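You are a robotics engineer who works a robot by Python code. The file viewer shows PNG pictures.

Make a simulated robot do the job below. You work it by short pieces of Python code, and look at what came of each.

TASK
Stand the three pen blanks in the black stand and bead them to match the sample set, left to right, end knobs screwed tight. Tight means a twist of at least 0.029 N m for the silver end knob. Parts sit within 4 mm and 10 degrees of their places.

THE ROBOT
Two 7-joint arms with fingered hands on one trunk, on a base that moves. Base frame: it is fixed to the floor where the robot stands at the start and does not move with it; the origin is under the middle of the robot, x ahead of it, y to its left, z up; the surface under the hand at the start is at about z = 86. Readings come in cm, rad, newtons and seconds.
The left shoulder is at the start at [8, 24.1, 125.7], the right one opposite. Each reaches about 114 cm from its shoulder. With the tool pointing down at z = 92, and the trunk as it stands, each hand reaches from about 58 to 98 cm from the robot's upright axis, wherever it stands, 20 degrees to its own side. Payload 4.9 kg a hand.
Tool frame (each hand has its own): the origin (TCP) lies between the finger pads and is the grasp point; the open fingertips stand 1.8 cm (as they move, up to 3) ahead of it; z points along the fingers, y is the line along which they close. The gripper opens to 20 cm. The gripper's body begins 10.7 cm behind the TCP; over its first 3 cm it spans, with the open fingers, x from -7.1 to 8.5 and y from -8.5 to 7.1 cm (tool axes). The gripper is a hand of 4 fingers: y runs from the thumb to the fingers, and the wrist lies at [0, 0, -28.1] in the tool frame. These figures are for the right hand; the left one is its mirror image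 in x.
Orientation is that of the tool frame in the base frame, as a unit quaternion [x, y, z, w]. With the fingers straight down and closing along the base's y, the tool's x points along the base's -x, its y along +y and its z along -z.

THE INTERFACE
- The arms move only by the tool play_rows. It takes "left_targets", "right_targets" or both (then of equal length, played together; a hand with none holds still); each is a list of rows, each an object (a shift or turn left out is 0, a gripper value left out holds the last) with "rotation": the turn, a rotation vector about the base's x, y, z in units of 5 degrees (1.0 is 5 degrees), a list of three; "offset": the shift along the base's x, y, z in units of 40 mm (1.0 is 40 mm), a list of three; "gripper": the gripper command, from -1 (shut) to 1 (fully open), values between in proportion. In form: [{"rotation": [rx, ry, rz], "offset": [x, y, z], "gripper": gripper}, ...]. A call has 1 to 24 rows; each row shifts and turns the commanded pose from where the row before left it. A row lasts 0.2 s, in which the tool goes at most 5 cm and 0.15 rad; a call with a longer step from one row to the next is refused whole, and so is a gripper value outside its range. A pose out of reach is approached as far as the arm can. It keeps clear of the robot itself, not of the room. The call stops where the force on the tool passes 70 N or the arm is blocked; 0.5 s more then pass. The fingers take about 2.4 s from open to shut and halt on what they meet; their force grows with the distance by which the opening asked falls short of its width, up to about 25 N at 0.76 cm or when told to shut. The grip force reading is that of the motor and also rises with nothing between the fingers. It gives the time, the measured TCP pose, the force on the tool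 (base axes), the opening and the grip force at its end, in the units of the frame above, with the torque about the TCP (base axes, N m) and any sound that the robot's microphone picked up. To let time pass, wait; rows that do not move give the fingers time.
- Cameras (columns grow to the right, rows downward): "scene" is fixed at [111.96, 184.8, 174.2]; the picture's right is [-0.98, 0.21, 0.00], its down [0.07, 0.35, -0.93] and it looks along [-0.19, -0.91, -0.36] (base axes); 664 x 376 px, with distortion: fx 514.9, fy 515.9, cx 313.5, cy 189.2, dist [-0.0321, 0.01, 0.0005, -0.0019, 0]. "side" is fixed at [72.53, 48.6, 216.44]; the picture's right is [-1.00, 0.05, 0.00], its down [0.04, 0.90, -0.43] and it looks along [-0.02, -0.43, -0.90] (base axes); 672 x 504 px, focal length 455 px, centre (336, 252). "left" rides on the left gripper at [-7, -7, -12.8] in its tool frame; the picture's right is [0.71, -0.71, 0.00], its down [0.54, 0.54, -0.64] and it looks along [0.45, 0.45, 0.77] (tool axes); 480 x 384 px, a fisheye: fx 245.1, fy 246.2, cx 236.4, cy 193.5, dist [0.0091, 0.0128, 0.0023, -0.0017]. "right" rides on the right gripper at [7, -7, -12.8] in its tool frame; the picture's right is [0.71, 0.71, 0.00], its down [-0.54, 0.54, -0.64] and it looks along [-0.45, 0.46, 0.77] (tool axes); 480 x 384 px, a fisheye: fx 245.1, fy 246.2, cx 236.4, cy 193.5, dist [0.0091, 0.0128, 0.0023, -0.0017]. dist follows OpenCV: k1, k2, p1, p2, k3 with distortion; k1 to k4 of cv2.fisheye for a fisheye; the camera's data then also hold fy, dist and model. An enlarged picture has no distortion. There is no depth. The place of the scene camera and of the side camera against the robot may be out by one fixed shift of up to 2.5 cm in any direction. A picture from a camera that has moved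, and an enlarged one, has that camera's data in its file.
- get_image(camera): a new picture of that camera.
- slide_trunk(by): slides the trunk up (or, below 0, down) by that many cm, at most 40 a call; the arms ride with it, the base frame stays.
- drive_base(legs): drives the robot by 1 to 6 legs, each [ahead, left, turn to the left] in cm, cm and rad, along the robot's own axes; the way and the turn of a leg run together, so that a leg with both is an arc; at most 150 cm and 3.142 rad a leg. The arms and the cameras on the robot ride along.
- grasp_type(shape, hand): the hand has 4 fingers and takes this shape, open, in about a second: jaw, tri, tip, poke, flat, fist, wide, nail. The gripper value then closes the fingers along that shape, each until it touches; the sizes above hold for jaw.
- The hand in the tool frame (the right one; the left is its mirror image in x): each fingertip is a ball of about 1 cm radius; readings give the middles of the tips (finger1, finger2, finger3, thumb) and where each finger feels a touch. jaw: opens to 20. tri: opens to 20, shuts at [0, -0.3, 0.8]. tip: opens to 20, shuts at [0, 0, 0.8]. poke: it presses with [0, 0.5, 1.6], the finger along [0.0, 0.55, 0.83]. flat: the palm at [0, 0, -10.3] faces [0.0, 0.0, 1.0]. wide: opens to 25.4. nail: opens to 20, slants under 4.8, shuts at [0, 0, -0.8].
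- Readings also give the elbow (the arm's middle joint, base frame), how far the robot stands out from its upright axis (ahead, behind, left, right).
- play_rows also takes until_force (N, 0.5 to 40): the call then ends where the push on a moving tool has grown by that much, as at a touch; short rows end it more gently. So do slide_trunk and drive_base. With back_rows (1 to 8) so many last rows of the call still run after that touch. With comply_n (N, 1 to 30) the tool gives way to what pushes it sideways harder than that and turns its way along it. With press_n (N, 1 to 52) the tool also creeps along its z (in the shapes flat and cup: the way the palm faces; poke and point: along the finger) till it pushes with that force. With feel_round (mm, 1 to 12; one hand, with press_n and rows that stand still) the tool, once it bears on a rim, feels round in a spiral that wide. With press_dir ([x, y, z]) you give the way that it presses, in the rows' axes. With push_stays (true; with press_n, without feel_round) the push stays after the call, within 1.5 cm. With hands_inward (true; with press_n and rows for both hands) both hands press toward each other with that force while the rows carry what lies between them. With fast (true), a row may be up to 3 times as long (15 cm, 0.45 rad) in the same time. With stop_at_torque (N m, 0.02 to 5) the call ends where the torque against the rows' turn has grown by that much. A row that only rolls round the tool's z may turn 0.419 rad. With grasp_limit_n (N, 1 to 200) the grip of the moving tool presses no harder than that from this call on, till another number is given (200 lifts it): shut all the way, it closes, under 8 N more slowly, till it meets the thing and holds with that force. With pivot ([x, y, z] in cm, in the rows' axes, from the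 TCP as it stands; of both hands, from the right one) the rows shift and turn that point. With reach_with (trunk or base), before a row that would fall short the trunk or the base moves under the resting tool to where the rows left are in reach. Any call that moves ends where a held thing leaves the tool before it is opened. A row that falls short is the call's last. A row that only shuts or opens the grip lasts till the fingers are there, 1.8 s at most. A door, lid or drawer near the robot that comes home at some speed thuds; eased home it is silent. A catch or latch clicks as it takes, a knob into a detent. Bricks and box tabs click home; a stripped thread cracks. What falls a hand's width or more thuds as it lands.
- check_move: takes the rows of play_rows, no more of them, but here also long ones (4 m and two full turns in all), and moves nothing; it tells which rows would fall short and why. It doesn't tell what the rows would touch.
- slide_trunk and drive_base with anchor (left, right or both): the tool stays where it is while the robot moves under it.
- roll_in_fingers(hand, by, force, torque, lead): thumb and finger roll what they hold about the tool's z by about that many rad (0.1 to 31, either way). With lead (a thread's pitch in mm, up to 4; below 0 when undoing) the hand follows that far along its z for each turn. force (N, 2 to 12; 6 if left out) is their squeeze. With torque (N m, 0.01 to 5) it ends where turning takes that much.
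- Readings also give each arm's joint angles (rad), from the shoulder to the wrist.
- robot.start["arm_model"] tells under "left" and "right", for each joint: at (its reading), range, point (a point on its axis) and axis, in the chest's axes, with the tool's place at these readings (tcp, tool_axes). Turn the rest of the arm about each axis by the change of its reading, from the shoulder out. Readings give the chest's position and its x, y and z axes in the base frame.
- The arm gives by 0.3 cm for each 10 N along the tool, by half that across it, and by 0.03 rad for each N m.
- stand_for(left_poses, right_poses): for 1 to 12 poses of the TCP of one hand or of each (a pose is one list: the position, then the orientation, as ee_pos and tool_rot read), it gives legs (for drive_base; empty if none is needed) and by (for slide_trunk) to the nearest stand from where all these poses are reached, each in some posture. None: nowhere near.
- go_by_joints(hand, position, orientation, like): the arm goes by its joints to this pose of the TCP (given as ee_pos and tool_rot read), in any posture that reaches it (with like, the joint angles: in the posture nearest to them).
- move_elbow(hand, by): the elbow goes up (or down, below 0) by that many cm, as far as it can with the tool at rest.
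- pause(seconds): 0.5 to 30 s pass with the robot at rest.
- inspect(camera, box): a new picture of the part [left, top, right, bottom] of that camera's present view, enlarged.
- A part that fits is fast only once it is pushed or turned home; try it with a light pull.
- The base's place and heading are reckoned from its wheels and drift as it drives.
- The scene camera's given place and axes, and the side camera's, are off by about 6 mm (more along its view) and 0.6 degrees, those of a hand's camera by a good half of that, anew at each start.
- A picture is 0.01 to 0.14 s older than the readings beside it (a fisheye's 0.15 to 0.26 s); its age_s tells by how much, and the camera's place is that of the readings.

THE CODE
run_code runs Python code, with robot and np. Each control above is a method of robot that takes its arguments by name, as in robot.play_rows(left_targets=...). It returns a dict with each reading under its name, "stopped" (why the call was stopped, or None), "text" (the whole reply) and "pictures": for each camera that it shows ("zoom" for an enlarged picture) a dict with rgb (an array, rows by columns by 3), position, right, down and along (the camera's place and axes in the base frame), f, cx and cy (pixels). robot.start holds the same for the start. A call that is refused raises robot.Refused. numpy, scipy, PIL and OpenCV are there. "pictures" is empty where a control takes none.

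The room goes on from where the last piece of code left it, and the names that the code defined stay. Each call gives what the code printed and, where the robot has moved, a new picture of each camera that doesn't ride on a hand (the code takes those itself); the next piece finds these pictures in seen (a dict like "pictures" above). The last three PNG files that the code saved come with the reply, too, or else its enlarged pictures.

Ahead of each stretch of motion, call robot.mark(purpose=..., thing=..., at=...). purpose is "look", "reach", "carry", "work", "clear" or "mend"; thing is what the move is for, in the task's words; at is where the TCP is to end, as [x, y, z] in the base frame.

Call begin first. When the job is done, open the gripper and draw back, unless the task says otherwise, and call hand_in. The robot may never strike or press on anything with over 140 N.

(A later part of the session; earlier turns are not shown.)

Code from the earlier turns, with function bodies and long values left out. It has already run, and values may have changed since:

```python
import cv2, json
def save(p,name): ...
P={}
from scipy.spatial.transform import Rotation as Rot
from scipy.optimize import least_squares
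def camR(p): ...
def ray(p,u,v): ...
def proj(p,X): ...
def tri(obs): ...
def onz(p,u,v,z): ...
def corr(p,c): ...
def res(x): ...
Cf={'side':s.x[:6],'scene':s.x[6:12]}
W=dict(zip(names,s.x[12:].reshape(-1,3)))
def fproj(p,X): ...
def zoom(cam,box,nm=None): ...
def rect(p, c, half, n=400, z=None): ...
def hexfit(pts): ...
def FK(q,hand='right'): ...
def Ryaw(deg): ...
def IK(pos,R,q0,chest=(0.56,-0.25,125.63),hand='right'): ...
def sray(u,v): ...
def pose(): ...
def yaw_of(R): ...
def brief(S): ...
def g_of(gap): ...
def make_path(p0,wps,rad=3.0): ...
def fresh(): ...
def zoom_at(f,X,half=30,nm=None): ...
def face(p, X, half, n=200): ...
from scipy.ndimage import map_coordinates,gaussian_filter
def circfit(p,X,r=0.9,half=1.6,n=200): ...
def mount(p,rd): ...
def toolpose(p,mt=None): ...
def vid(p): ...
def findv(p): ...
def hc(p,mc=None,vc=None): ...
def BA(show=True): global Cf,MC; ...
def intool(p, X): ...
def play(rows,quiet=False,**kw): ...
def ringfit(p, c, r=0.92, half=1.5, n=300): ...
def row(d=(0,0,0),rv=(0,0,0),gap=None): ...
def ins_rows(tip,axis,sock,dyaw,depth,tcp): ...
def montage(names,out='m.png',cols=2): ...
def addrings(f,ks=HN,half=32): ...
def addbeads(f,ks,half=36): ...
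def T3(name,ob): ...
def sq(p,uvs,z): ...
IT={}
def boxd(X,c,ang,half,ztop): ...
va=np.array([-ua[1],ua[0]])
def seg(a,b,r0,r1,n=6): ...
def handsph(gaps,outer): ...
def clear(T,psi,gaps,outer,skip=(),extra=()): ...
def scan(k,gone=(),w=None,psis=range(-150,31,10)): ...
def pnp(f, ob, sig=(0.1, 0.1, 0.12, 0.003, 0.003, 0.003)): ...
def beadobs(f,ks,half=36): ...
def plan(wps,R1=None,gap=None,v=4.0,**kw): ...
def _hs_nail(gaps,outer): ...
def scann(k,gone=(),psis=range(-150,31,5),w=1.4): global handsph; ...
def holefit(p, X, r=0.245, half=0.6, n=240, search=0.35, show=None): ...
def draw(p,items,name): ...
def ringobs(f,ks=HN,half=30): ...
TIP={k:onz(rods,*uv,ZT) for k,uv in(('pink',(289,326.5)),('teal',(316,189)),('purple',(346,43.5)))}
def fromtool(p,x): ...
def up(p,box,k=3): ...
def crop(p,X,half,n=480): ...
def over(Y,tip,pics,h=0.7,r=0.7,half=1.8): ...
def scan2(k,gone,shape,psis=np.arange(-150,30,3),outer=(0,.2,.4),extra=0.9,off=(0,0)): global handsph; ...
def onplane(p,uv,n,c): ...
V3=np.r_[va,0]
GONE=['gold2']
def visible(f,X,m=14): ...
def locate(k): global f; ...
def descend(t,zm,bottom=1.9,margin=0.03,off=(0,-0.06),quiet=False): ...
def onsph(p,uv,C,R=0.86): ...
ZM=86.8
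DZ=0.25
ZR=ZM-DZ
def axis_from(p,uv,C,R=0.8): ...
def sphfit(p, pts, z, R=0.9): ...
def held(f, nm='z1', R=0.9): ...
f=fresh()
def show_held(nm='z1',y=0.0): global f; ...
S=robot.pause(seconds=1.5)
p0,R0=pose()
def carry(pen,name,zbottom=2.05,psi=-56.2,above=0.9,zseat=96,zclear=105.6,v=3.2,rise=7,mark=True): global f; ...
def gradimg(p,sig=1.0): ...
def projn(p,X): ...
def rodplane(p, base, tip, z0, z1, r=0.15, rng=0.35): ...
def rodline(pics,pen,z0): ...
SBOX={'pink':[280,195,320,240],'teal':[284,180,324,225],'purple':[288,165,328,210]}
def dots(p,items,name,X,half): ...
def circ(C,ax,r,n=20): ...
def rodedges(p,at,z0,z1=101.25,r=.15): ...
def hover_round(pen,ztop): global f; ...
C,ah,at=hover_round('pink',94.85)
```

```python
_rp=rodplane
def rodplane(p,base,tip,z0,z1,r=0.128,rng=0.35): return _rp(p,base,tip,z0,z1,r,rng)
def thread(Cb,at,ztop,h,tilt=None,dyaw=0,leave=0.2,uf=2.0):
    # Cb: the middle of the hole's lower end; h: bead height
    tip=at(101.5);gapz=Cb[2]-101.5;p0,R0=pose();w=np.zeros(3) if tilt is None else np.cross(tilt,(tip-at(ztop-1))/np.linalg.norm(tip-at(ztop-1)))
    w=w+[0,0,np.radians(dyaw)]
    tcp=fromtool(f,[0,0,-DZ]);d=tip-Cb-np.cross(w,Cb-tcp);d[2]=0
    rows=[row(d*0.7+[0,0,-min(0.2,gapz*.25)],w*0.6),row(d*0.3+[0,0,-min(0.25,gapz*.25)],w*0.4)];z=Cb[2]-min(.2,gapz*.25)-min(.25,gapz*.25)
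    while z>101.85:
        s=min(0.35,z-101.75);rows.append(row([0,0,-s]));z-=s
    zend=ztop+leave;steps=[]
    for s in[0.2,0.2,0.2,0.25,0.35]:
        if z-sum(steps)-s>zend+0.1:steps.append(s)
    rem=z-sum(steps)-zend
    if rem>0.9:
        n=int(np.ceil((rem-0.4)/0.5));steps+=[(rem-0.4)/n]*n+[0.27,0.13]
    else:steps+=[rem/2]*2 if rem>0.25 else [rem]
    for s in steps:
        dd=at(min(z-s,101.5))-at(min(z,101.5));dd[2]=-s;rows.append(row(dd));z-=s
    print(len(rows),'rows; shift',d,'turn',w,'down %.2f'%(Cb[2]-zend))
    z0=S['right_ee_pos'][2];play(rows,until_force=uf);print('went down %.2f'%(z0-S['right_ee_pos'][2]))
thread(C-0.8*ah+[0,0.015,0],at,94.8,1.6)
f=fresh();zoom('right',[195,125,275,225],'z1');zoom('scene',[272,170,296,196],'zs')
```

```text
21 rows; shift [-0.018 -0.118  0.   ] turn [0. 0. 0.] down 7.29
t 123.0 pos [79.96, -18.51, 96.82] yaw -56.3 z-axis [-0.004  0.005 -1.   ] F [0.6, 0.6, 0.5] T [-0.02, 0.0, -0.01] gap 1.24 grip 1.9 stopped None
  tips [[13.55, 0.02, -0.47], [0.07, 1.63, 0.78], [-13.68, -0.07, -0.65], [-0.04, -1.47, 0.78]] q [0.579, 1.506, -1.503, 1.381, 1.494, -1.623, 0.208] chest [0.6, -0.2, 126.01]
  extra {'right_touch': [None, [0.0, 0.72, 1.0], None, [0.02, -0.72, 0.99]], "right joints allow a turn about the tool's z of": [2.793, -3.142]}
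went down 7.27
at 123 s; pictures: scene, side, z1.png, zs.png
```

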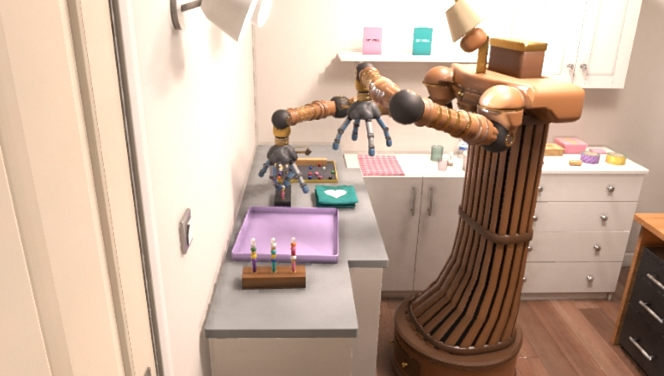

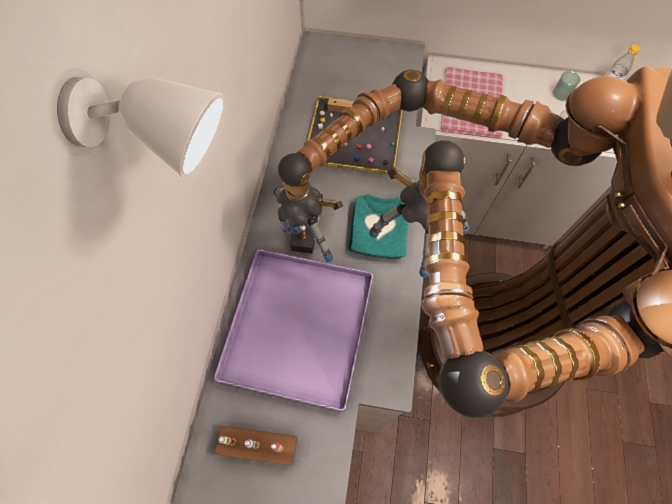

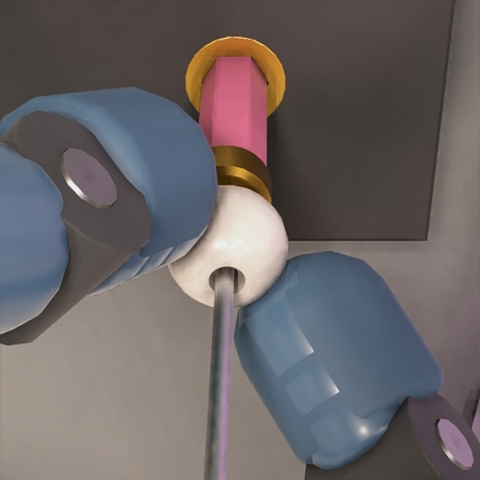

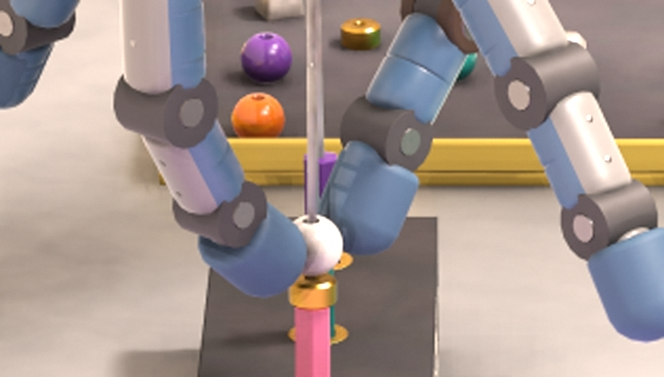

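```python
def release_and_go(prev,name,k,psi,gap=2.4,dz=1.9,off=(0,0),zc=105.8,v=4.4,zdrop=97):
    global f
    p0,R0=pose();robot.mark(purpose='clear',thing=prev,at=[float(p0[0]),float(p0[1]),zc])
    play([row(gap=gap)],quiet=True)
    T=np.r_[IT[k]['c'][:2]+off,ZR+1.95];robot.mark(purpose='reach',thing=name,at=T.tolist())
    p0,R0=pose();u=np.r_[p0[:2]-T[:2],0];L=np.linalg.norm(u);u/=L
    mid=np.r_[(T+u*min(8,L*0.3))[:2],zc-1]
    rows=plan([(p0[0],p0[1],zc+1),mid,(T[0],T[1],zdrop),T+[0,0,dz]],Ryaw(psi),v=v,rad=2.6,turn=(0.2,0.85),v0=0.8,v1=0.5)
    play(rows);f=fresh()
release_and_go('white round bead','red cube bead','rcube',-102.1,gap=2.2,dz=3.9,off=va*0.42,zdrop=98)
t,zm=locate('rcube');save(f,'r.png');zoom('right',[180,90,290,200],'z1')
```

```text
t 128.7 pos [52.19, -67.86, 92.39] yaw -102.2 z-axis [ 0.001 -0.004 -1.   ] F [0.5, -0.6, 0.0] T [0.01, 0.01, 0.04] gap 2.25 grip 0.0 stopped None
  tips [[14.04, 0.05, -0.82], [-0.01, 2.09, 0.73], [-14.63, -0.06, -1.34], [-0.08, -2.05, 0.75]] q [1.611, 1.401, -1.532, 1.742, 1.403, -1.635, 0.332] chest [0.4, -0.32, 125.99]
  extra {"right joints allow a turn about the tool's z of": [2.793, -3.316]}
skip red 0.8950375453137325 0.03719295109235868
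skip teal 0.859342532967877 0.03729112034849408
skip purple 0.8944866668562708 0.029483261987781676
skip white1 0.8975116216371981 0.011464989669768007
view [ 0.01  -0.018 -0.184] [0.701 0.569 0.183] rms 0.4
moved [0.009 0.047 0.   ] 1.7800211966971473
in tool [-0.04   0.037  4.121] mat at tool z 5.77
at 129 s; pictures: scene, side, d1.png, r.png, z1.png
```

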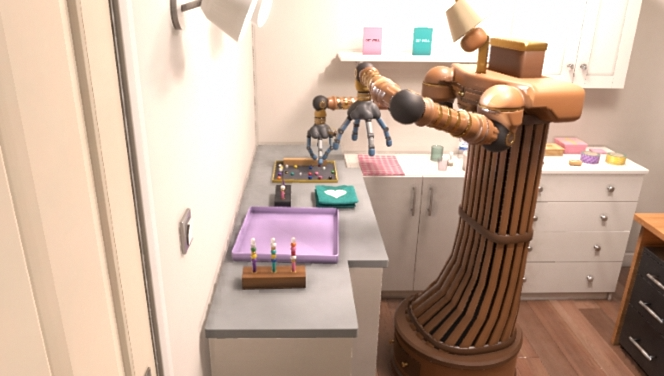

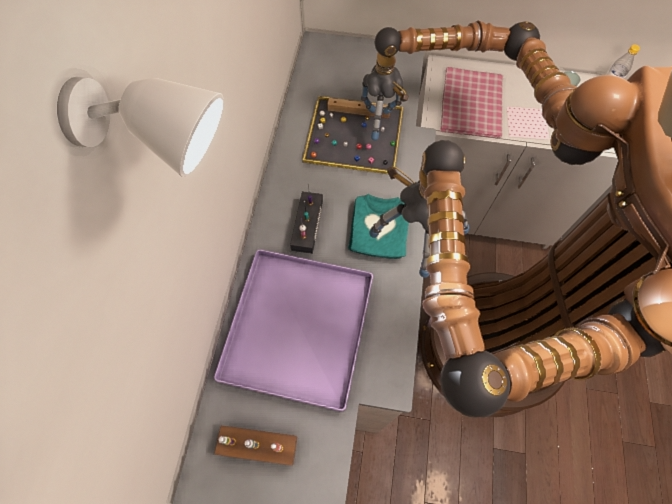

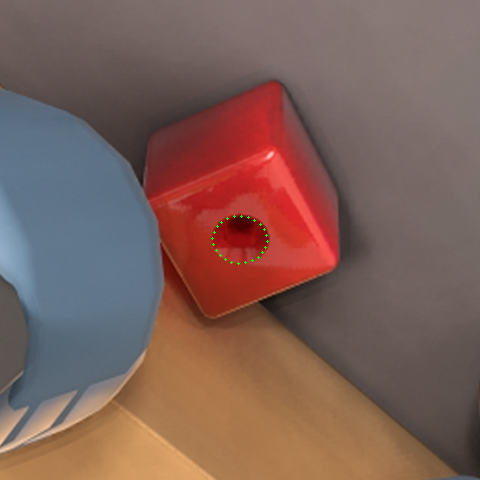

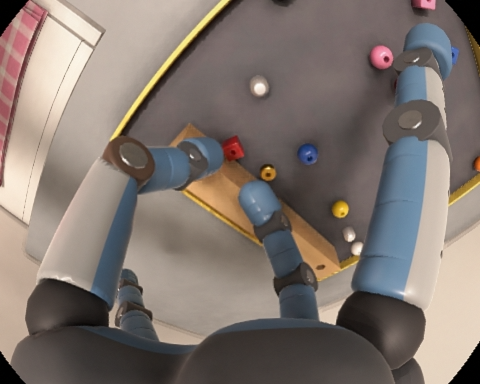

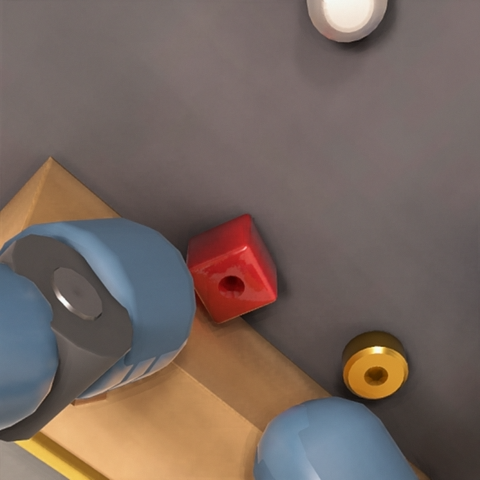

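```python
h1=hc(P['z1'])
print([intool(f,onz(h1,*uv,ZM)) for uv in[(52,157),(115,215),(250,325),(330,396)]],[intool(f,onz(h1,*uv,90.22)) for uv in[(172,362),(255,428)]])
print(sq(P['d1'],[(146,203),(272,148),(343,265),(208,322)],88.2))
c=IT['rcube']['c'];print('cube from rack foot',[(np.r_[c[:2],0]-np.r_[onz(h1,*uv,ZM)[:2],0])@V3 for uv in[(52,157),(250,325),(330,396)]],[(np.r_[IT['gold1']['c'][:2],0]-np.r_[onz(h1,*uv,ZM)[:2],0])@V3 for uv in[(330,396)]])
```

```text
[array([-1.058, -3.858,  5.524]), array([-1.126, -2.214,  5.525]), array([-1.03 ,  1.536,  5.525]), array([-1.077,  4.189,  5.526])] [array([-1.034, -0.439,  2.105]), array([-1.037,  1.714,  2.105])]
(array([ 52.174, -68.037]), np.float64(-30.802995583739264), np.float64(1.338079419909245))
cube from rack foot [np.float64(0.9845589137041951), np.float64(0.9453483544763017), np.float64(0.9860458282909031)] [np.float64(1.4008495104897145)]
at 129 s; pictures: none, as the robot has not moved
```

```python
descend(t,zm,bottom=1.95,margin=0.02,off=(-0.36,0))
if not S['stopped'] or S['right_ee_pos'][2]<88.8:
    p0,R0=pose();d=R0.apply([-0.08,0,0]);d[2]=0
    play([row(d)]*4,until_force=1.5)
t,zm=locate('rcube');zoom('right',[195,125,275,210],'z1')
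```

```text
t 131.0 pos [52.34, -67.47, 88.63] yaw -102.2 z-axis [ 0.001 -0.004 -1.   ] F [0.8, 0.0, -0.1] T [0.02, 0.0, -0.01] gap 2.25 grip 0.0 stopped None
  tips [[14.04, 0.05, -0.82], [-0.01, 2.09, 0.73], [-14.63, -0.06, -1.34], [-0.08, -2.05, 0.75]] q [1.609, 1.358, -1.578, 1.73, 1.351, -1.595, 0.33] chest [0.47, -0.3, 126.29]
  extra {"right joints allow a turn about the tool's z of": [2.793, -3.316]}
t 132.3 pos [52.29, -67.79, 88.63] yaw -102.2 z-axis [ 0.001 -0.004 -1.   ] F [0.3, 0.8, 0.3] T [0.0, 0.0, -0.02] gap 2.25 grip 0.1 stopped None
  tips [[14.04, 0.05, -0.82], [-0.01, 2.09, 0.73], [-14.63, -0.06, -1.34], [-0.08, -2.05, 0.75]] q [1.611, 1.358, -1.576, 1.723, 1.351, -1.595, 0.321] chest [0.46, -0.29, 126.29]
  extra {"right joints allow a turn about the tool's z of": [2.793, -3.316]}
skip red 0.846757759687138 0.03908382144931776
skip pink 0.9100049868022076 0.03681979527811053
skip teal 0.8743298631650392 0.009516203070871488
skip white1 0.8683664786002273 0.04244198214001298
view [-0.112 -0.004 -0.018] [-0.029  0.025 -0.002] rms 0.21
moved [0.032 0.047 0.   ] 1.9033732474848846
in tool [-0.162 -0.027  0.366] mat at tool z 2.02
at 132 s; pictures: scene, side, d1.png, z1.png
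```

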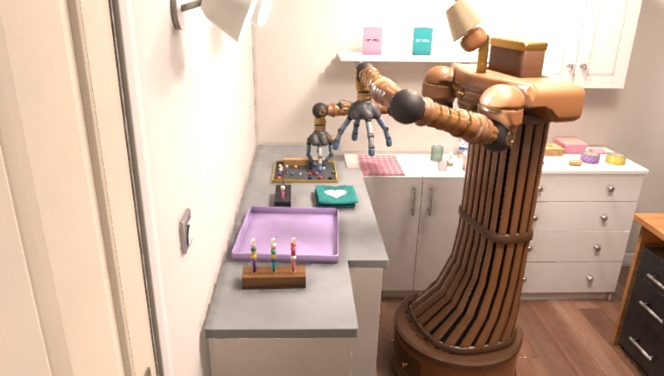

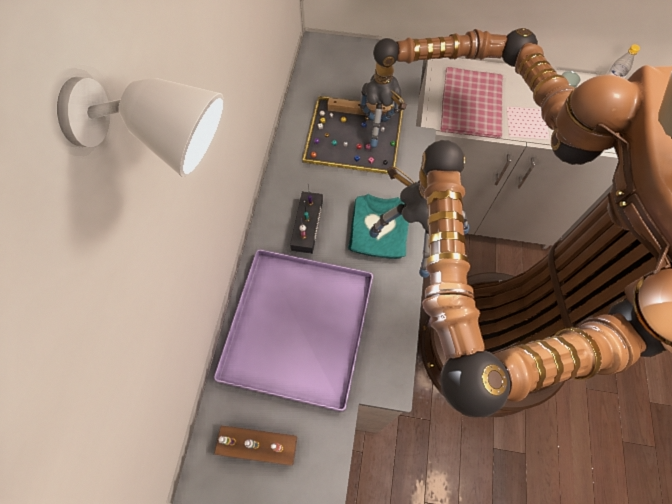

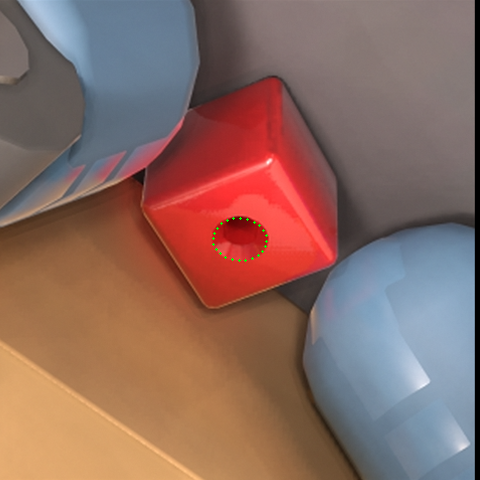

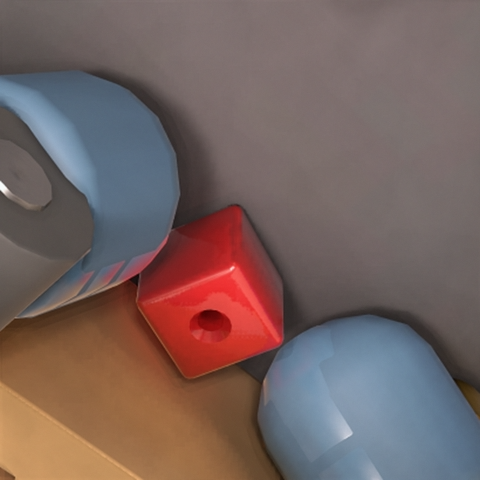

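```python
def close(n=4,lim=2): play([dict(row([0,0,0.001]),gripper=-1) for i in range(n)],grasp_limit_n=lim)
close(4,2.5)
f=fresh();zoom('right',[195,125,275,210],'z1')
```

```text
t 133.7 pos [52.29, -67.78, 88.63] yaw -102.2 z-axis [ 0.001 -0.004 -1.   ] F [0.2, -0.9, -1.1] T [0.03, 0.01, -0.02] gap 1.27 grip 2.0 stopped None
  tips [[13.63, 0.0, -0.55], [0.02, 1.53, 0.8], [-13.54, -0.01, -0.46], [0.05, -1.56, 0.69]] q [1.611, 1.358, -1.576, 1.723, 1.351, -1.595, 0.321] chest [0.46, -0.29, 126.29]
  extra {'left_mean force': [-0.18, 0.29, 0.2], 'right_mean force': [-0.02, -0.21, -0.03], 'right_touch': [None, [0.08, 0.66, 0.76], None, [-0.09, -0.86, 0.74]], "right joints allow a turn about the tool's z of": [2.793, -3.316]}
at 134 s; pictures: scene, side, z1.png
```

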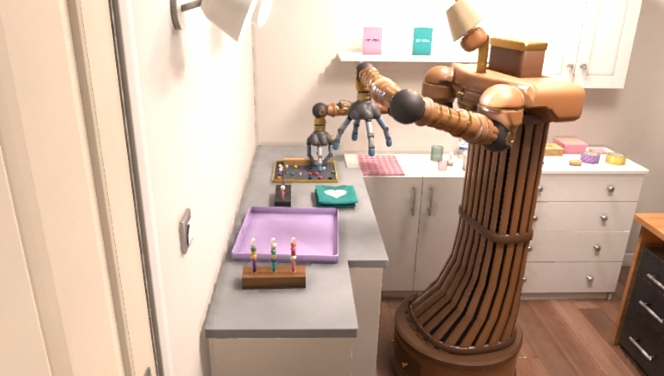

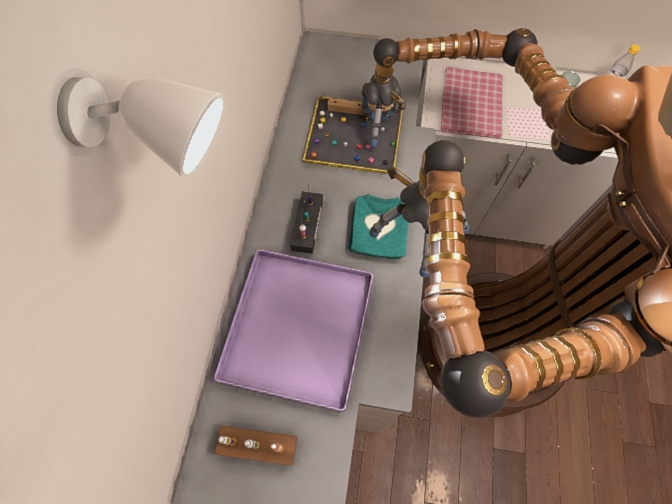

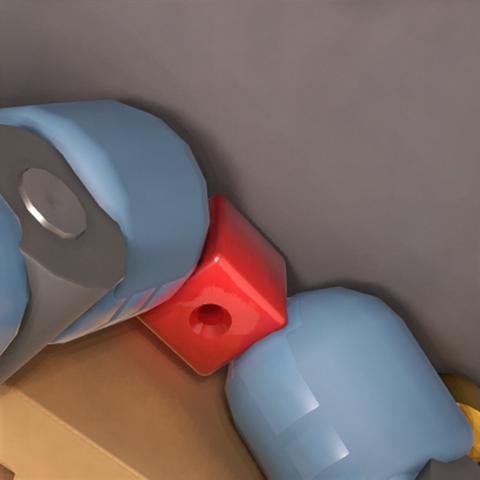

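```python
GONE.append('rcube')
robot.mark(purpose='carry',thing='red cube bead',at=[80.0,-18.6,99.0])
p0,R0=pose();d=R0.apply([0.6,0,0]);d[2]=0
play(plan([p0+[0,0,0.8],p0+d+[0,0,6]],None,v=2.0,rad=0.6,v0=0.3,v1=0.6))
f=fresh();zoom('right',[200,135,270,205],'z1');zoom('right',[80,110,240,220],'z2');zoom('right',[235,180,345,320],'z3')
```

```text
t 135.1 pos [52.45, -67.18, 94.49] yaw -102.2 z-axis [ 0.001 -0.004 -1.   ] F [0.4, -0.2, 0.1] T [-0.02, 0.0, 0.03] gap 1.27 grip 2.6 stopped None
  tips [[13.55, 0.01, -0.43], [0.02, 1.53, 0.8], [-13.39, -0.06, -0.54], [0.05, -1.56, 0.69]] q [1.602, 1.424, -1.511, 1.754, 1.428, -1.655, 0.351] chest [0.53, -0.33, 126.25]
  extra {'right_touch': [None, [0.16, 0.67, 0.86], None, [-0.02, -0.81, 0.79]], "right joints allow a turn about the tool's z of": [2.618, -3.316]}
at 135 s; pictures: scene, side, z1.png, z2.png, z3.png
```

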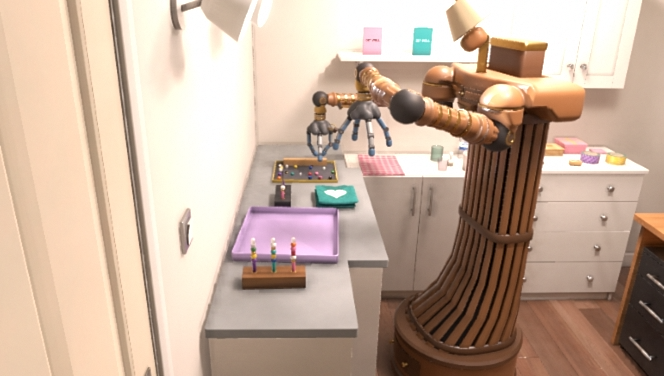

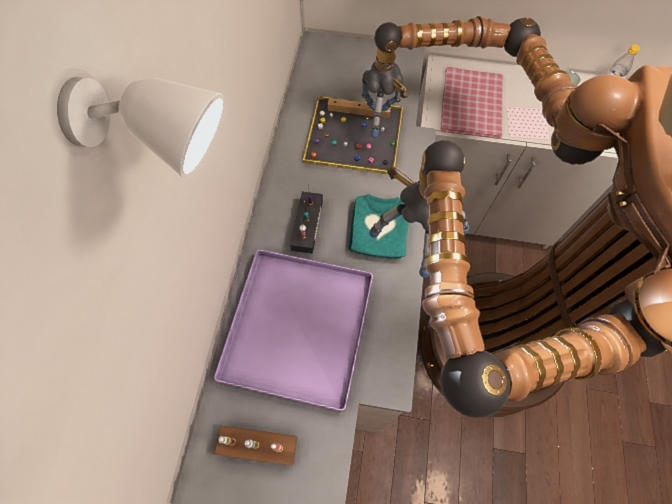

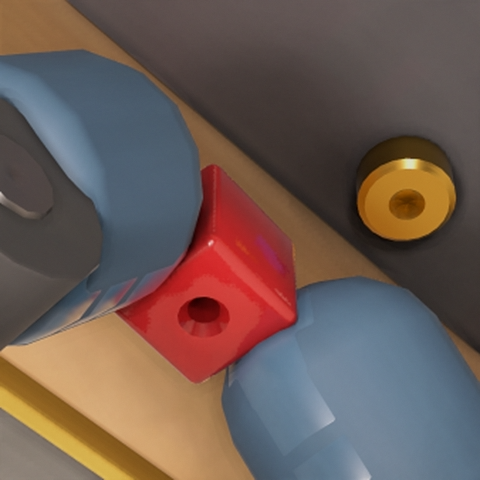

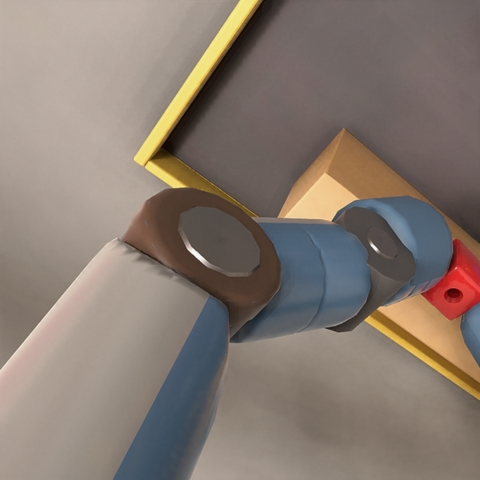

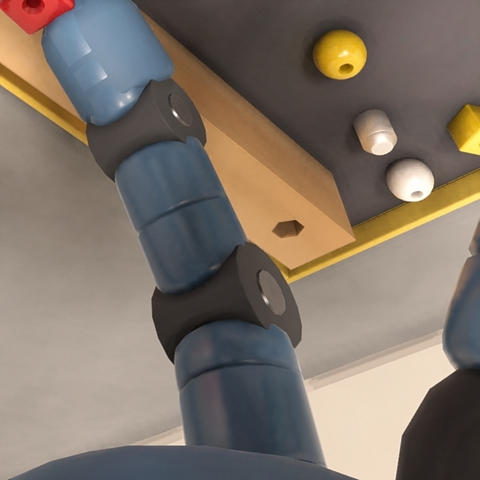

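```python
def toolray(p,uv):
    o,d=ray(hc(p),*uv);A=intool(p,o);return A+[0,0,DZ],intool(p,o+d)-A
def mirror_tri(r1,r2):
    A=np.zeros((3,3));b=np.zeros(3);Mr=np.array([1,-1,1])
    for o,d in(r1,(r2[0]*Mr,r2[1]*Mr)):
        M=np.eye(3)-np.outer(d,d)/(d@d);A+=M;b+=M@o
    return np.linalg.solve(A,b)
print('knuckle2',mirror_tri(toolray(P['z3'],(272,291)),toolray(P['z2'],(220,241))),'knuckle1',mirror_tri(toolray(P['z3'],(181,109)),toolray(P['z2'],(382,242))))
def cube_edges(C,R,s=0.68):
    # top face outline and the upright edges
    pts=[]
    for a,b in[((1,1),(1,-1)),((1,-1),(-1,-1)),((-1,-1),(-1,1)),((-1,1),(1,1))]:
        for t in np.linspace(.1,.9,7):pts.append([(a[0]*(1-t)+b[0]*t)*s,(a[1]*(1-t)+b[1]*t)*s,s])
        for t in np.linspace(-.8,.7,6):pts.append([a[0]*s,a[1]*s,t*s])
    return C+R.apply(pts)
def cubefit(obs,C0,yaw0,s=0.66):
    # obs: (picture, cube-frame point or 'hole', uv)
    def r(x):
        R=Rot.from_rotvec(x[3:])*Rot.from_euler('z',yaw0,degrees=True)
        return np.r_[np.ravel([(proj(p,x[:3]+R.apply([0,0,.7] if isinstance(q,str) else np.array(q)*s))-uv)/p['f']*np.linalg.norm(p['position']-C0)/0.015 for p,q,uv in obs]),(x[:3]-C0)/0.1,x[3:]/0.15]
    s_=least_squares(r,np.r_[C0,0,0,0]);R=Rot.from_rotvec(s_.x[3:])*Rot.from_euler('z',yaw0,degrees=True);return s_.x[:3],R,np.sqrt(np.mean(s_.fun**2))
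h1=hc(P['z1']);C0=fromtool(f,[-0.16,-0.05,1.07])
# cube frame: x along the tool's x, y to its left (= -tool y)
Cc,Rc,e=cubefit([(h1,'hole',(204,317)),(h1,(1,1,1),(213,241)),(h1,(1,-1,1),(297,320)),(h1,(-1,-1,1),(197,383)),(h1,(1,1,-1),(216,166)),(h1,(1,-1,-1),(291,243))],C0,yaw_of(pose()[1])+180)
print(intool(f,Cc),Rc.as_euler('zyx',degrees=True),Rc.apply([0,0,1]),e,yaw_of(pose()[1]))
```

```text
knuckle2 [ 0.951  5.901 -4.383] knuckle1 [ 1.141  3.176 -1.357]
[-0.137 -0.062  1.196] [71.945  2.16   0.826] [ 0.038 -0.014  0.999] 0.6867615759288738 -102.17898879538176
at 135 s; pictures: none, as the robot has not moved
```

```python
def _hs_tip(gaps,outer):
    pin=[];out=[]
    for s in(1,-1):
        for g in gaps:
            y=g/2+.95;pin+=seg((0,s*y,.78),(0,s*(y+1.6),-1.35),1.08,1.15,4)+seg((0,s*(y+1.6),-1.35),(0,s*(5.0+.58*y),-4.4),1.15,1.25)+seg((0,s*(5.0+.58*y),-4.4),(0,s*5.3,-11.2),1.25,1.25)
        for t in outer:
            a=np.array([s*(14.6-3.1*t),0,-1.3+1.9*np.sin(t*1.2)/np.sin(1.2)]);k=np.array([s*(11-1.8*t),0,-5.9+.9*t]);out+=seg(a,k,1.15,1.25)+seg(k,(s*5.3,0,-11.2),1.25,1.25)
    return pin,out
handsph=_hs_tip
TIP['pink']=at(101.5)
PRE=corr(zoom('side',[282,178,332,240],'rods'),Cf['side'])
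carry('pink','red cube bead',zbottom=2.15,psi=-91,above=1.3,rise=3,mark=False,v=3.6)
save(f,'r.png');zoom('right',[195,120,275,210],'z1');zoom('side',SBOX['pink'],'zd')
```

```text
t 139.6 pos [80.07, -18.72, 104.82] yaw -90.5 z-axis [-0.004  0.004 -1.   ] F [0.3, 0.4, -0.1] T [0.04, 0.02, 0.01] gap 1.27 grip 2.2 stopped None
  tips [[13.44, -0.03, -0.45], [-0.07, 1.44, 0.82], [-13.39, -0.04, -0.4], [0.05, -1.56, 0.69]] q [0.576, 1.625, -1.482, 1.365, 1.607, -1.665, 0.803] chest [0.75, -0.05, 126.31]
  extra {'right_touch': [None, [0.17, 0.57, 0.8], None, [-0.16, -0.73, 0.79]], "right joints allow a turn about the tool's z of": [2.269, -3.665]}
at 140 s; pictures: scene, side, r.png, z1.png, zd.png
```

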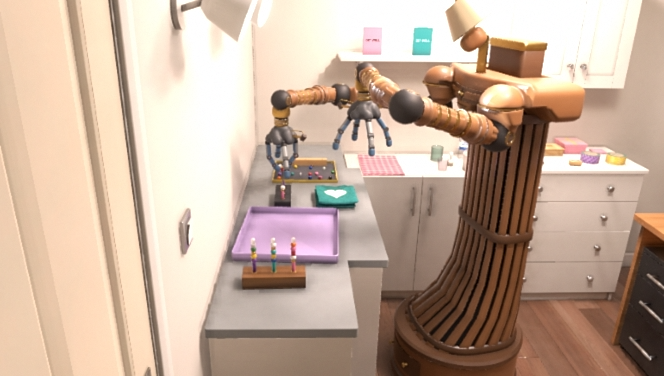

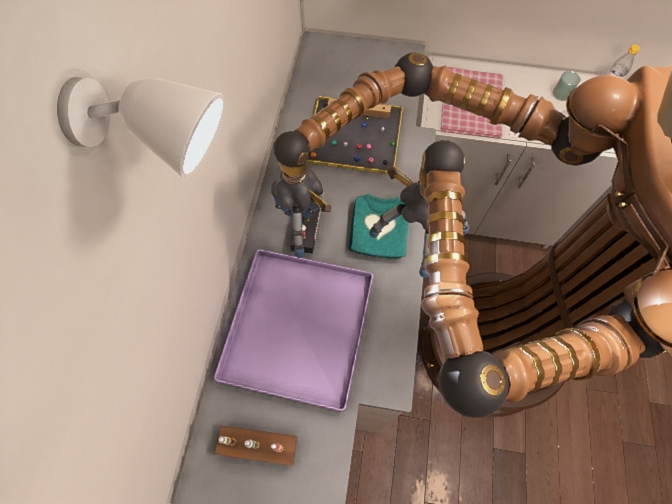

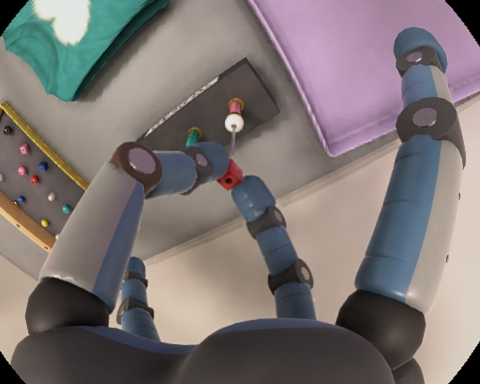

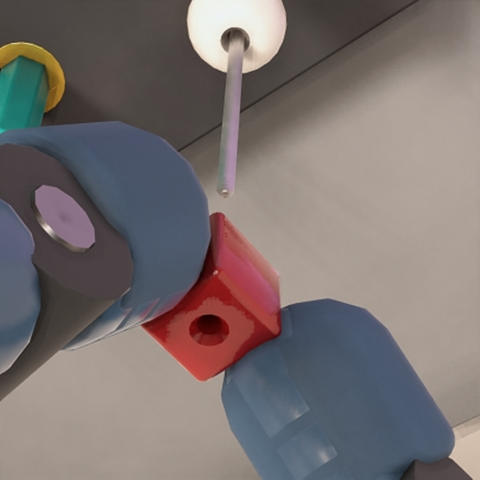

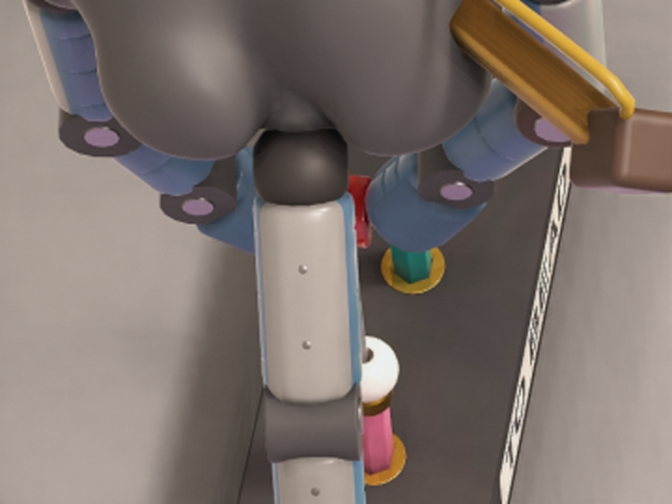

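```python
zoom('right',[215,45,295,135],'z2')
ob=ringobs(f,['h_pink','h_teal'])
pnp(f,ob)
h2=hc(P['z2']);print(proj(h2,W['sc3']),proj(h2,W['sc4']))
```

```text
view [ 0.025 -0.055  0.015] [-0.678 -0.801 -2.359] rms 0.36
[343.85  373.698] [194.956 118.527]
at 140 s; pictures: z2.png
```

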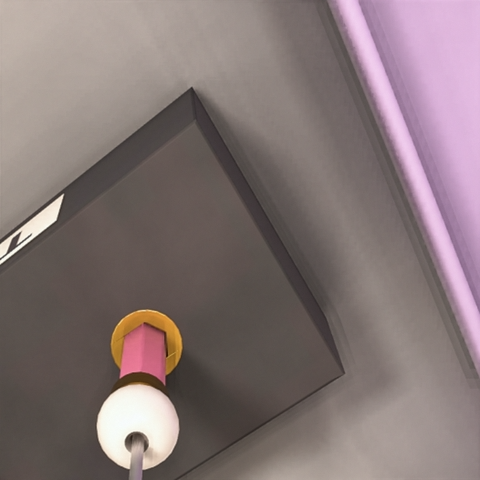

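```python
pnp(f,ob+[(W['sc3'],P['z2'],(344.5,373.5),1.0)])
h1=hc(P['z1'])
def cubefit(obs,yaw0,tool0,s=0.66,sig=(.2,.04,.2)):
    C0=fromtool(f,tool0)
    def r(x):
        R=Rot.from_rotvec(x[3:])*Rot.from_euler('z',yaw0,degrees=True)
        return np.r_[np.ravel([(proj(p,x[:3]+R.apply([0,0,.7] if isinstance(q,str) else np.array(q)*s))-uv)/p['f']*np.linalg.norm(p['position']-C0)/0.015 for p,q,uv in obs]),(intool(f,x[:3])-tool0)/sig,x[3:]/0.15]
    s_=least_squares(r,np.r_[C0,0,0,0]);R=Rot.from_rotvec(s_.x[3:])*Rot.from_euler('z',yaw0,degrees=True)
    C=s_.x[:3];print('cube',C,'tool',intool(f,C),'yaw %.1f'%R.as_euler('zyx',degrees=True)[0],'axis',R.apply([0,0,1]),'rms %.2f'%np.sqrt(np.mean(s_.fun**2)));return C,R
Cc,Rc=cubefit([(h1,'hole',(209,331)),(h1,(1,1,1),(216,273)),(h1,(1,-1,1),(279,332)),(h1,(-1,-1,1),(203,380)),(h1,(1,1,-1),(218,213)),(h1,(1,-1,-1),(277,276))],yaw_of(pose()[1])+174,np.array([-0.14,-0.08,1.2]))
at=rodline([(h1,101.0),(PRE,101.1)],'pink',96.9);print(at(101.5),at(96.4),onz(h1,225,193,101.5),TIP['pink'])
zd=corr(P['zd'],Cf['side'])
dots(h1,[(cube_edges(Cc,Rc),(0,255,255)),(rodedges(h1,at,96.8,r=.128),(0,255,0))],'o0',Cc-[0,0,2],2.9);dots(zd,[(cube_edges(Cc,Rc),(0,255,255))],'o1',Cc,2);dots(PRE,[(rodedges(PRE,at,96.8,r=.128),(0,255,0))],'o2',at(99),2.5);montage(['o0','o1','o2'],cols=3)
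```

```text
view [ 0.031 -0.058 -0.006] [-0.828 -0.802 -2.54 ] rms 0.32
cube [ 80.054 -19.015 103.565] tool [-0.234 -0.032  1.281] yaw 82.8 axis [ 0.038 -0.021  0.999] rms 0.83
[ 79.974 -18.704 101.5  ] [ 80.008 -18.588  96.4  ] [ 79.893 -18.613 101.5  ] [ 80.024 -18.676 101.5  ]
at 140 s; pictures: m.png
```

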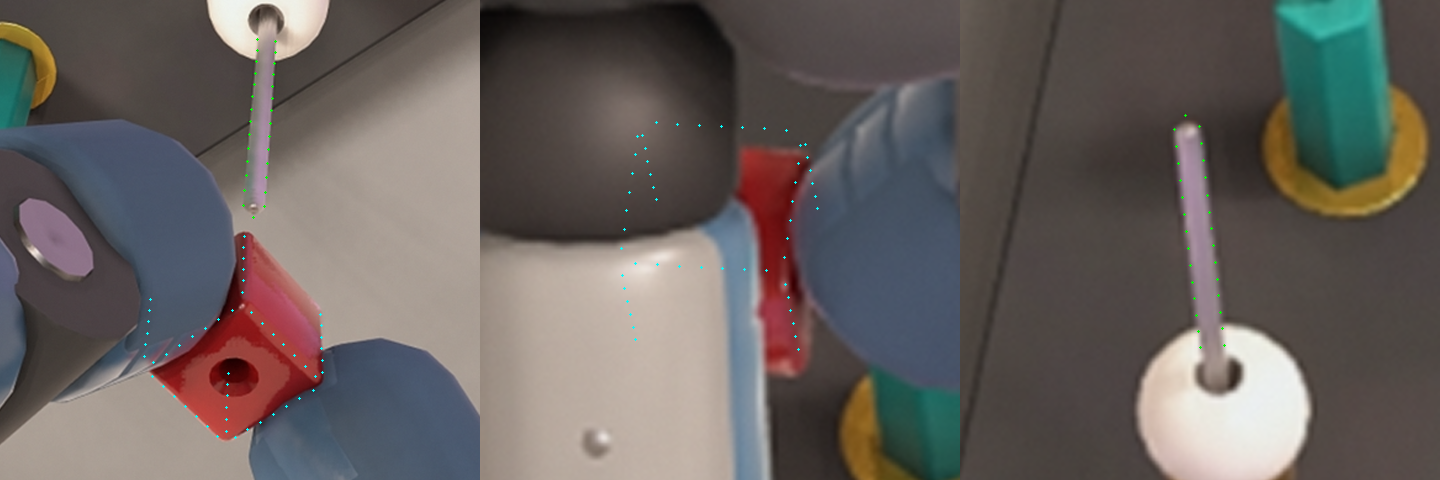

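```python
Cb=at(101.5)-np.array([-0.06,0.30,0]);Cb[2]=Cc[2]-0.7
thread(Cb,at,96.4,1.4,leave=0.15)
f=fresh();zoom('right',[195,125,275,225],'z1');zoom('scene',[272,170,296,196],'zs')
```

```text
19 rows; shift [-0.06  0.3   0.  ] turn [0. 0. 0.] down 6.32
t 143.9 pos [79.98, -18.27, 98.45] yaw -90.5 z-axis [-0.003  0.006 -1.   ] F [1.6, 0.4, 0.2] T [0.0, -0.01, -0.01] gap 1.25 grip 2.4 stopped None
  tips [[13.44, -0.03, -0.45], [-0.07, 1.44, 0.82], [-13.39, -0.04, -0.4], [0.0, -1.6, 0.84]] q [0.579, 1.566, -1.545, 1.384, 1.56, -1.59, 0.813] chest [0.74, -0.14, 126.0]
  extra {'right_touch': [None, [0.16, 0.6, 0.8], None, [-0.05, -0.76, 0.77]], "right joints allow a turn about the tool's z of": [2.094, -3.665]}
went down 6.37
at 144 s; pictures: scene, side, z1.png, zs.png
```

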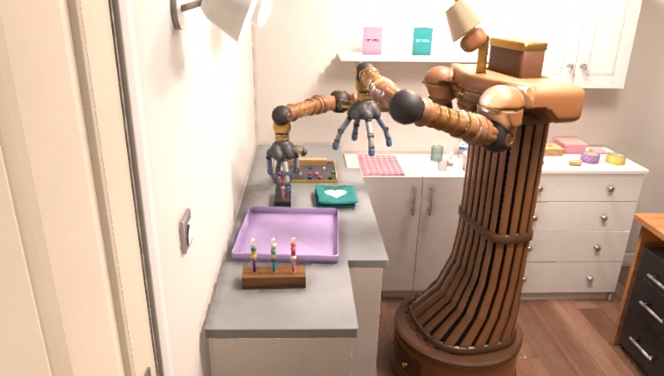

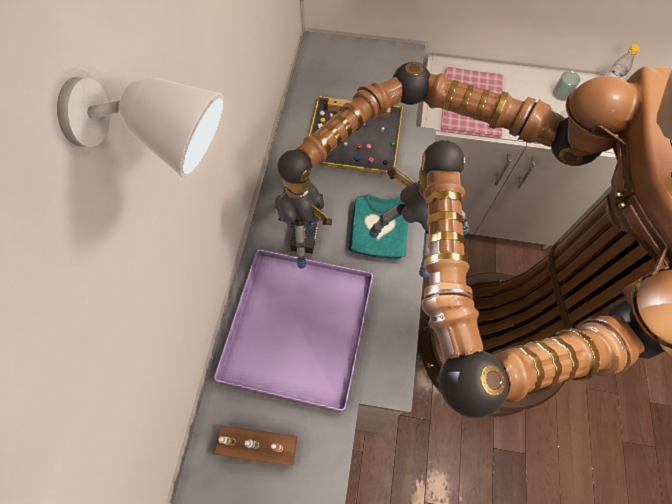

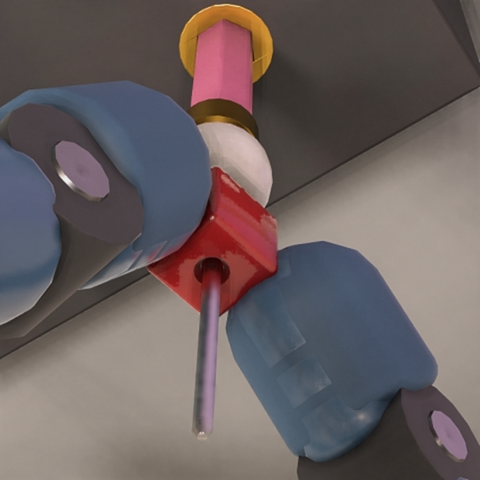

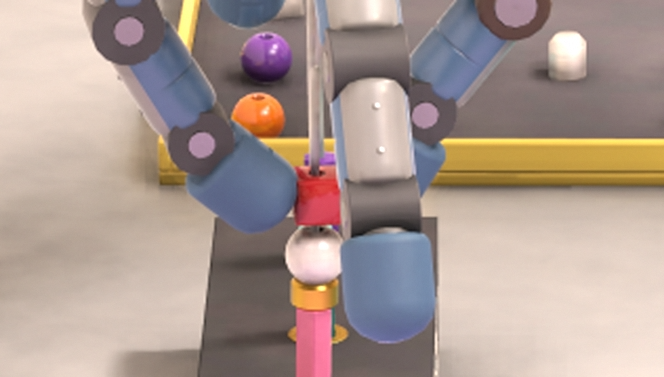

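```python
WID={'round':1.3,'gold':1.0,'cube':1.25,'knob':1.1}
def best_yaws(k,gap=2.3,shape='tip',outer=(0,.2,.4),thr=0.3):
    o=scan2(k,GONE,shape,outer=outer,extra=gap-1.4)
    print(k,[(int(x[1]),x[0]) for x in o if x[0]>thr]);b=max(o,key=lambda x:x[0]);print('  best',b)
best_yaws('pink',thr=0.6)
release_and_go('red cube bead','pink round bead','pink',-30,gap=2.3)
t,zm=locate('pink');zoom('scene',[272,168,296,196],'zs')
```

```text
pink [(-39, 0.7), (-36, 0.81), (-33, 0.9), (-30, 0.99), (-27, 1.07), (-24, 1.15), (-21, 1.07), (0, 0.74), (3, 1.01), (6, 1.0), (9, 1.02), (12, 1.05), (15, 0.94), (18, 0.67)]
  best (1.15, np.int64(-24), [(1.15, 'red'), (1.2, 'gold3')])
t 149.2 pos [56.68, -55.04, 90.34] yaw -30.3 z-axis [ 0.001 -0.002 -1.   ] F [-0.2, 0.8, -0.6] T [0.02, 0.01, 0.0] gap 2.29 grip 0.1 stopped None
  tips [[14.69, -0.03, -1.42], [-0.01, 2.12, 0.7], [-14.4, 0.01, -1.23], [-0.03, -2.09, 0.81]] q [1.468, 1.421, -1.613, 1.88, 1.408, -1.574, -0.625] chest [0.54, -0.22, 125.96]
  extra {"right joints allow a turn about the tool's z of": [3.665, -2.269]}
skip yellow 0.8904822397520544 0.04270949793324075
skip blue 0.9460988017586902 0.018118089276619637
skip white1 0.9029138017678527 0.04184115130318097
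target 0.896 0.004
view [-0.145  0.068 -0.171] [-1.929 -0.921  0.136] rms 5.95
moved [-0.016 -0.014  0.   ]
in tool [-0.049  0.042  2.724] mat at tool z 3.77
at 149 s; pictures: scene, side, d1.png, zs.png
```

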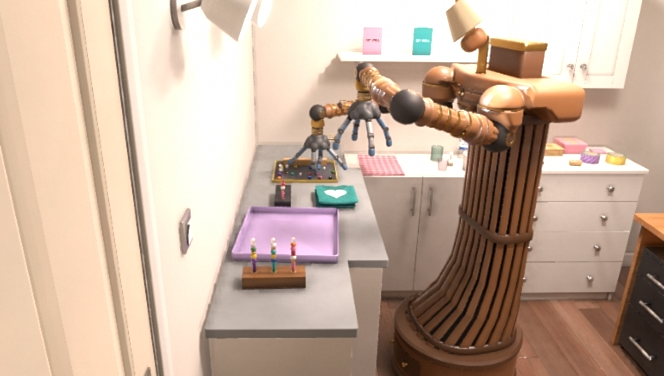

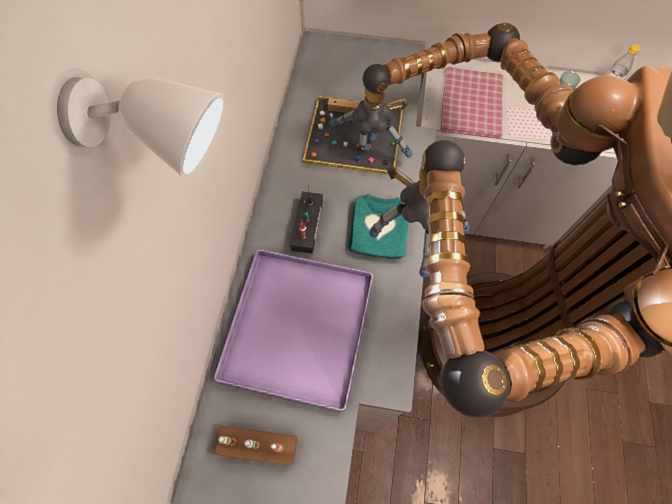

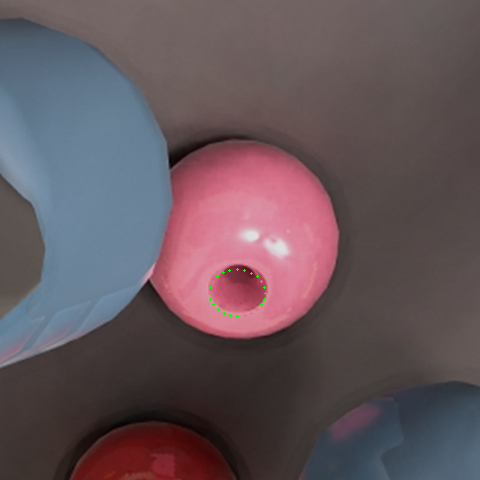

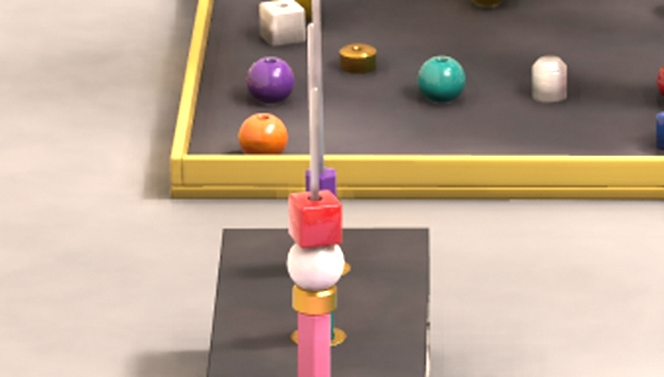

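```python
W.pop('black')
t,zm=locate('pink')
descend(t,zm,bottom=1.97,margin=-0.05,off=(0,-0.02))
close(4,2)
def square():
    tp=S.get('right_touch');ft=S['right_fingertips']
    if not tp or tp[1] is None or tp[3] is None:print('no touch');return
    print('   contact skew %.2f  mean x %.2f  half width %.2f'%(((tp[1][0]-ft[1][0])-(tp[3][0]-ft[3][0]))/2,(tp[1][0]+tp[3][0])/2,(tp[1][1]-tp[3][1])/2))
square();show_held('z1')
```

```text
skip yellow 0.9095558691280198 0.04636907253184759
skip blue 0.9362005209622951 0.016321079356791744
skip white1 0.912322395018769 0.036114627688995836
target 0.893 0.004
view [-0.131  0.033 -0.096] [0.436 1.52  0.213] rms 0.21
moved [-0.003 -0.002  0.   ]
in tool [-0.076  0.07   2.78 ] mat at tool z 3.83
t 151.1 pos [56.68, -54.94, 88.6] yaw -30.3 z-axis [ 0.001 -0.002 -1.   ] F [0.0, -0.6, -0.8] T [0.01, -0.03, -0.03] gap 2.29 grip 0.2 stopped None
  tips [[14.69, -0.03, -1.42], [-0.01, 2.12, 0.7], [-14.4, 0.01, -1.23], [-0.03, -2.09, 0.81]] q [1.466, 1.396, -1.634, 1.871, 1.379, -1.559, -0.628] chest [0.55, -0.21, 125.96]
  extra {"right joints allow a turn about the tool's z of": [3.84, -2.269]}
t 152.8 pos [56.68, -54.93, 88.6] yaw -30.3 z-axis [ 0.001 -0.002 -1.   ] F [-0.4, -0.1, -0.2] T [-0.01, -0.02, 0.0] gap 1.4 grip 2.1 stopped None
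  tips [[14.01, 0.01, -0.81], [0.02, 1.61, 0.87], [-13.78, -0.1, -0.76], [0.03, -1.73, 0.8]] q [1.466, 1.396, -1.634, 1.871, 1.379, -1.559, -0.628] chest [0.54, -0.22, 125.96]
  extra {'left_mean force': [-0.18, -0.3, 0.11], 'right_mean force': [-0.11, -0.2, 0.31], 'right_touch': [None, [-0.01, 0.79, 1.02], None, [-0.2, -0.88, 0.94]], "right joints allow a turn about the tool's z of": [3.84, -2.269]}
   contact skew 0.10  mean x -0.11  half width 0.83
   bead at y=0.00: [-0.188  0.     1.157] 0.897 0.006
at 153 s; pictures: scene, side, d1.png, z1.png
```

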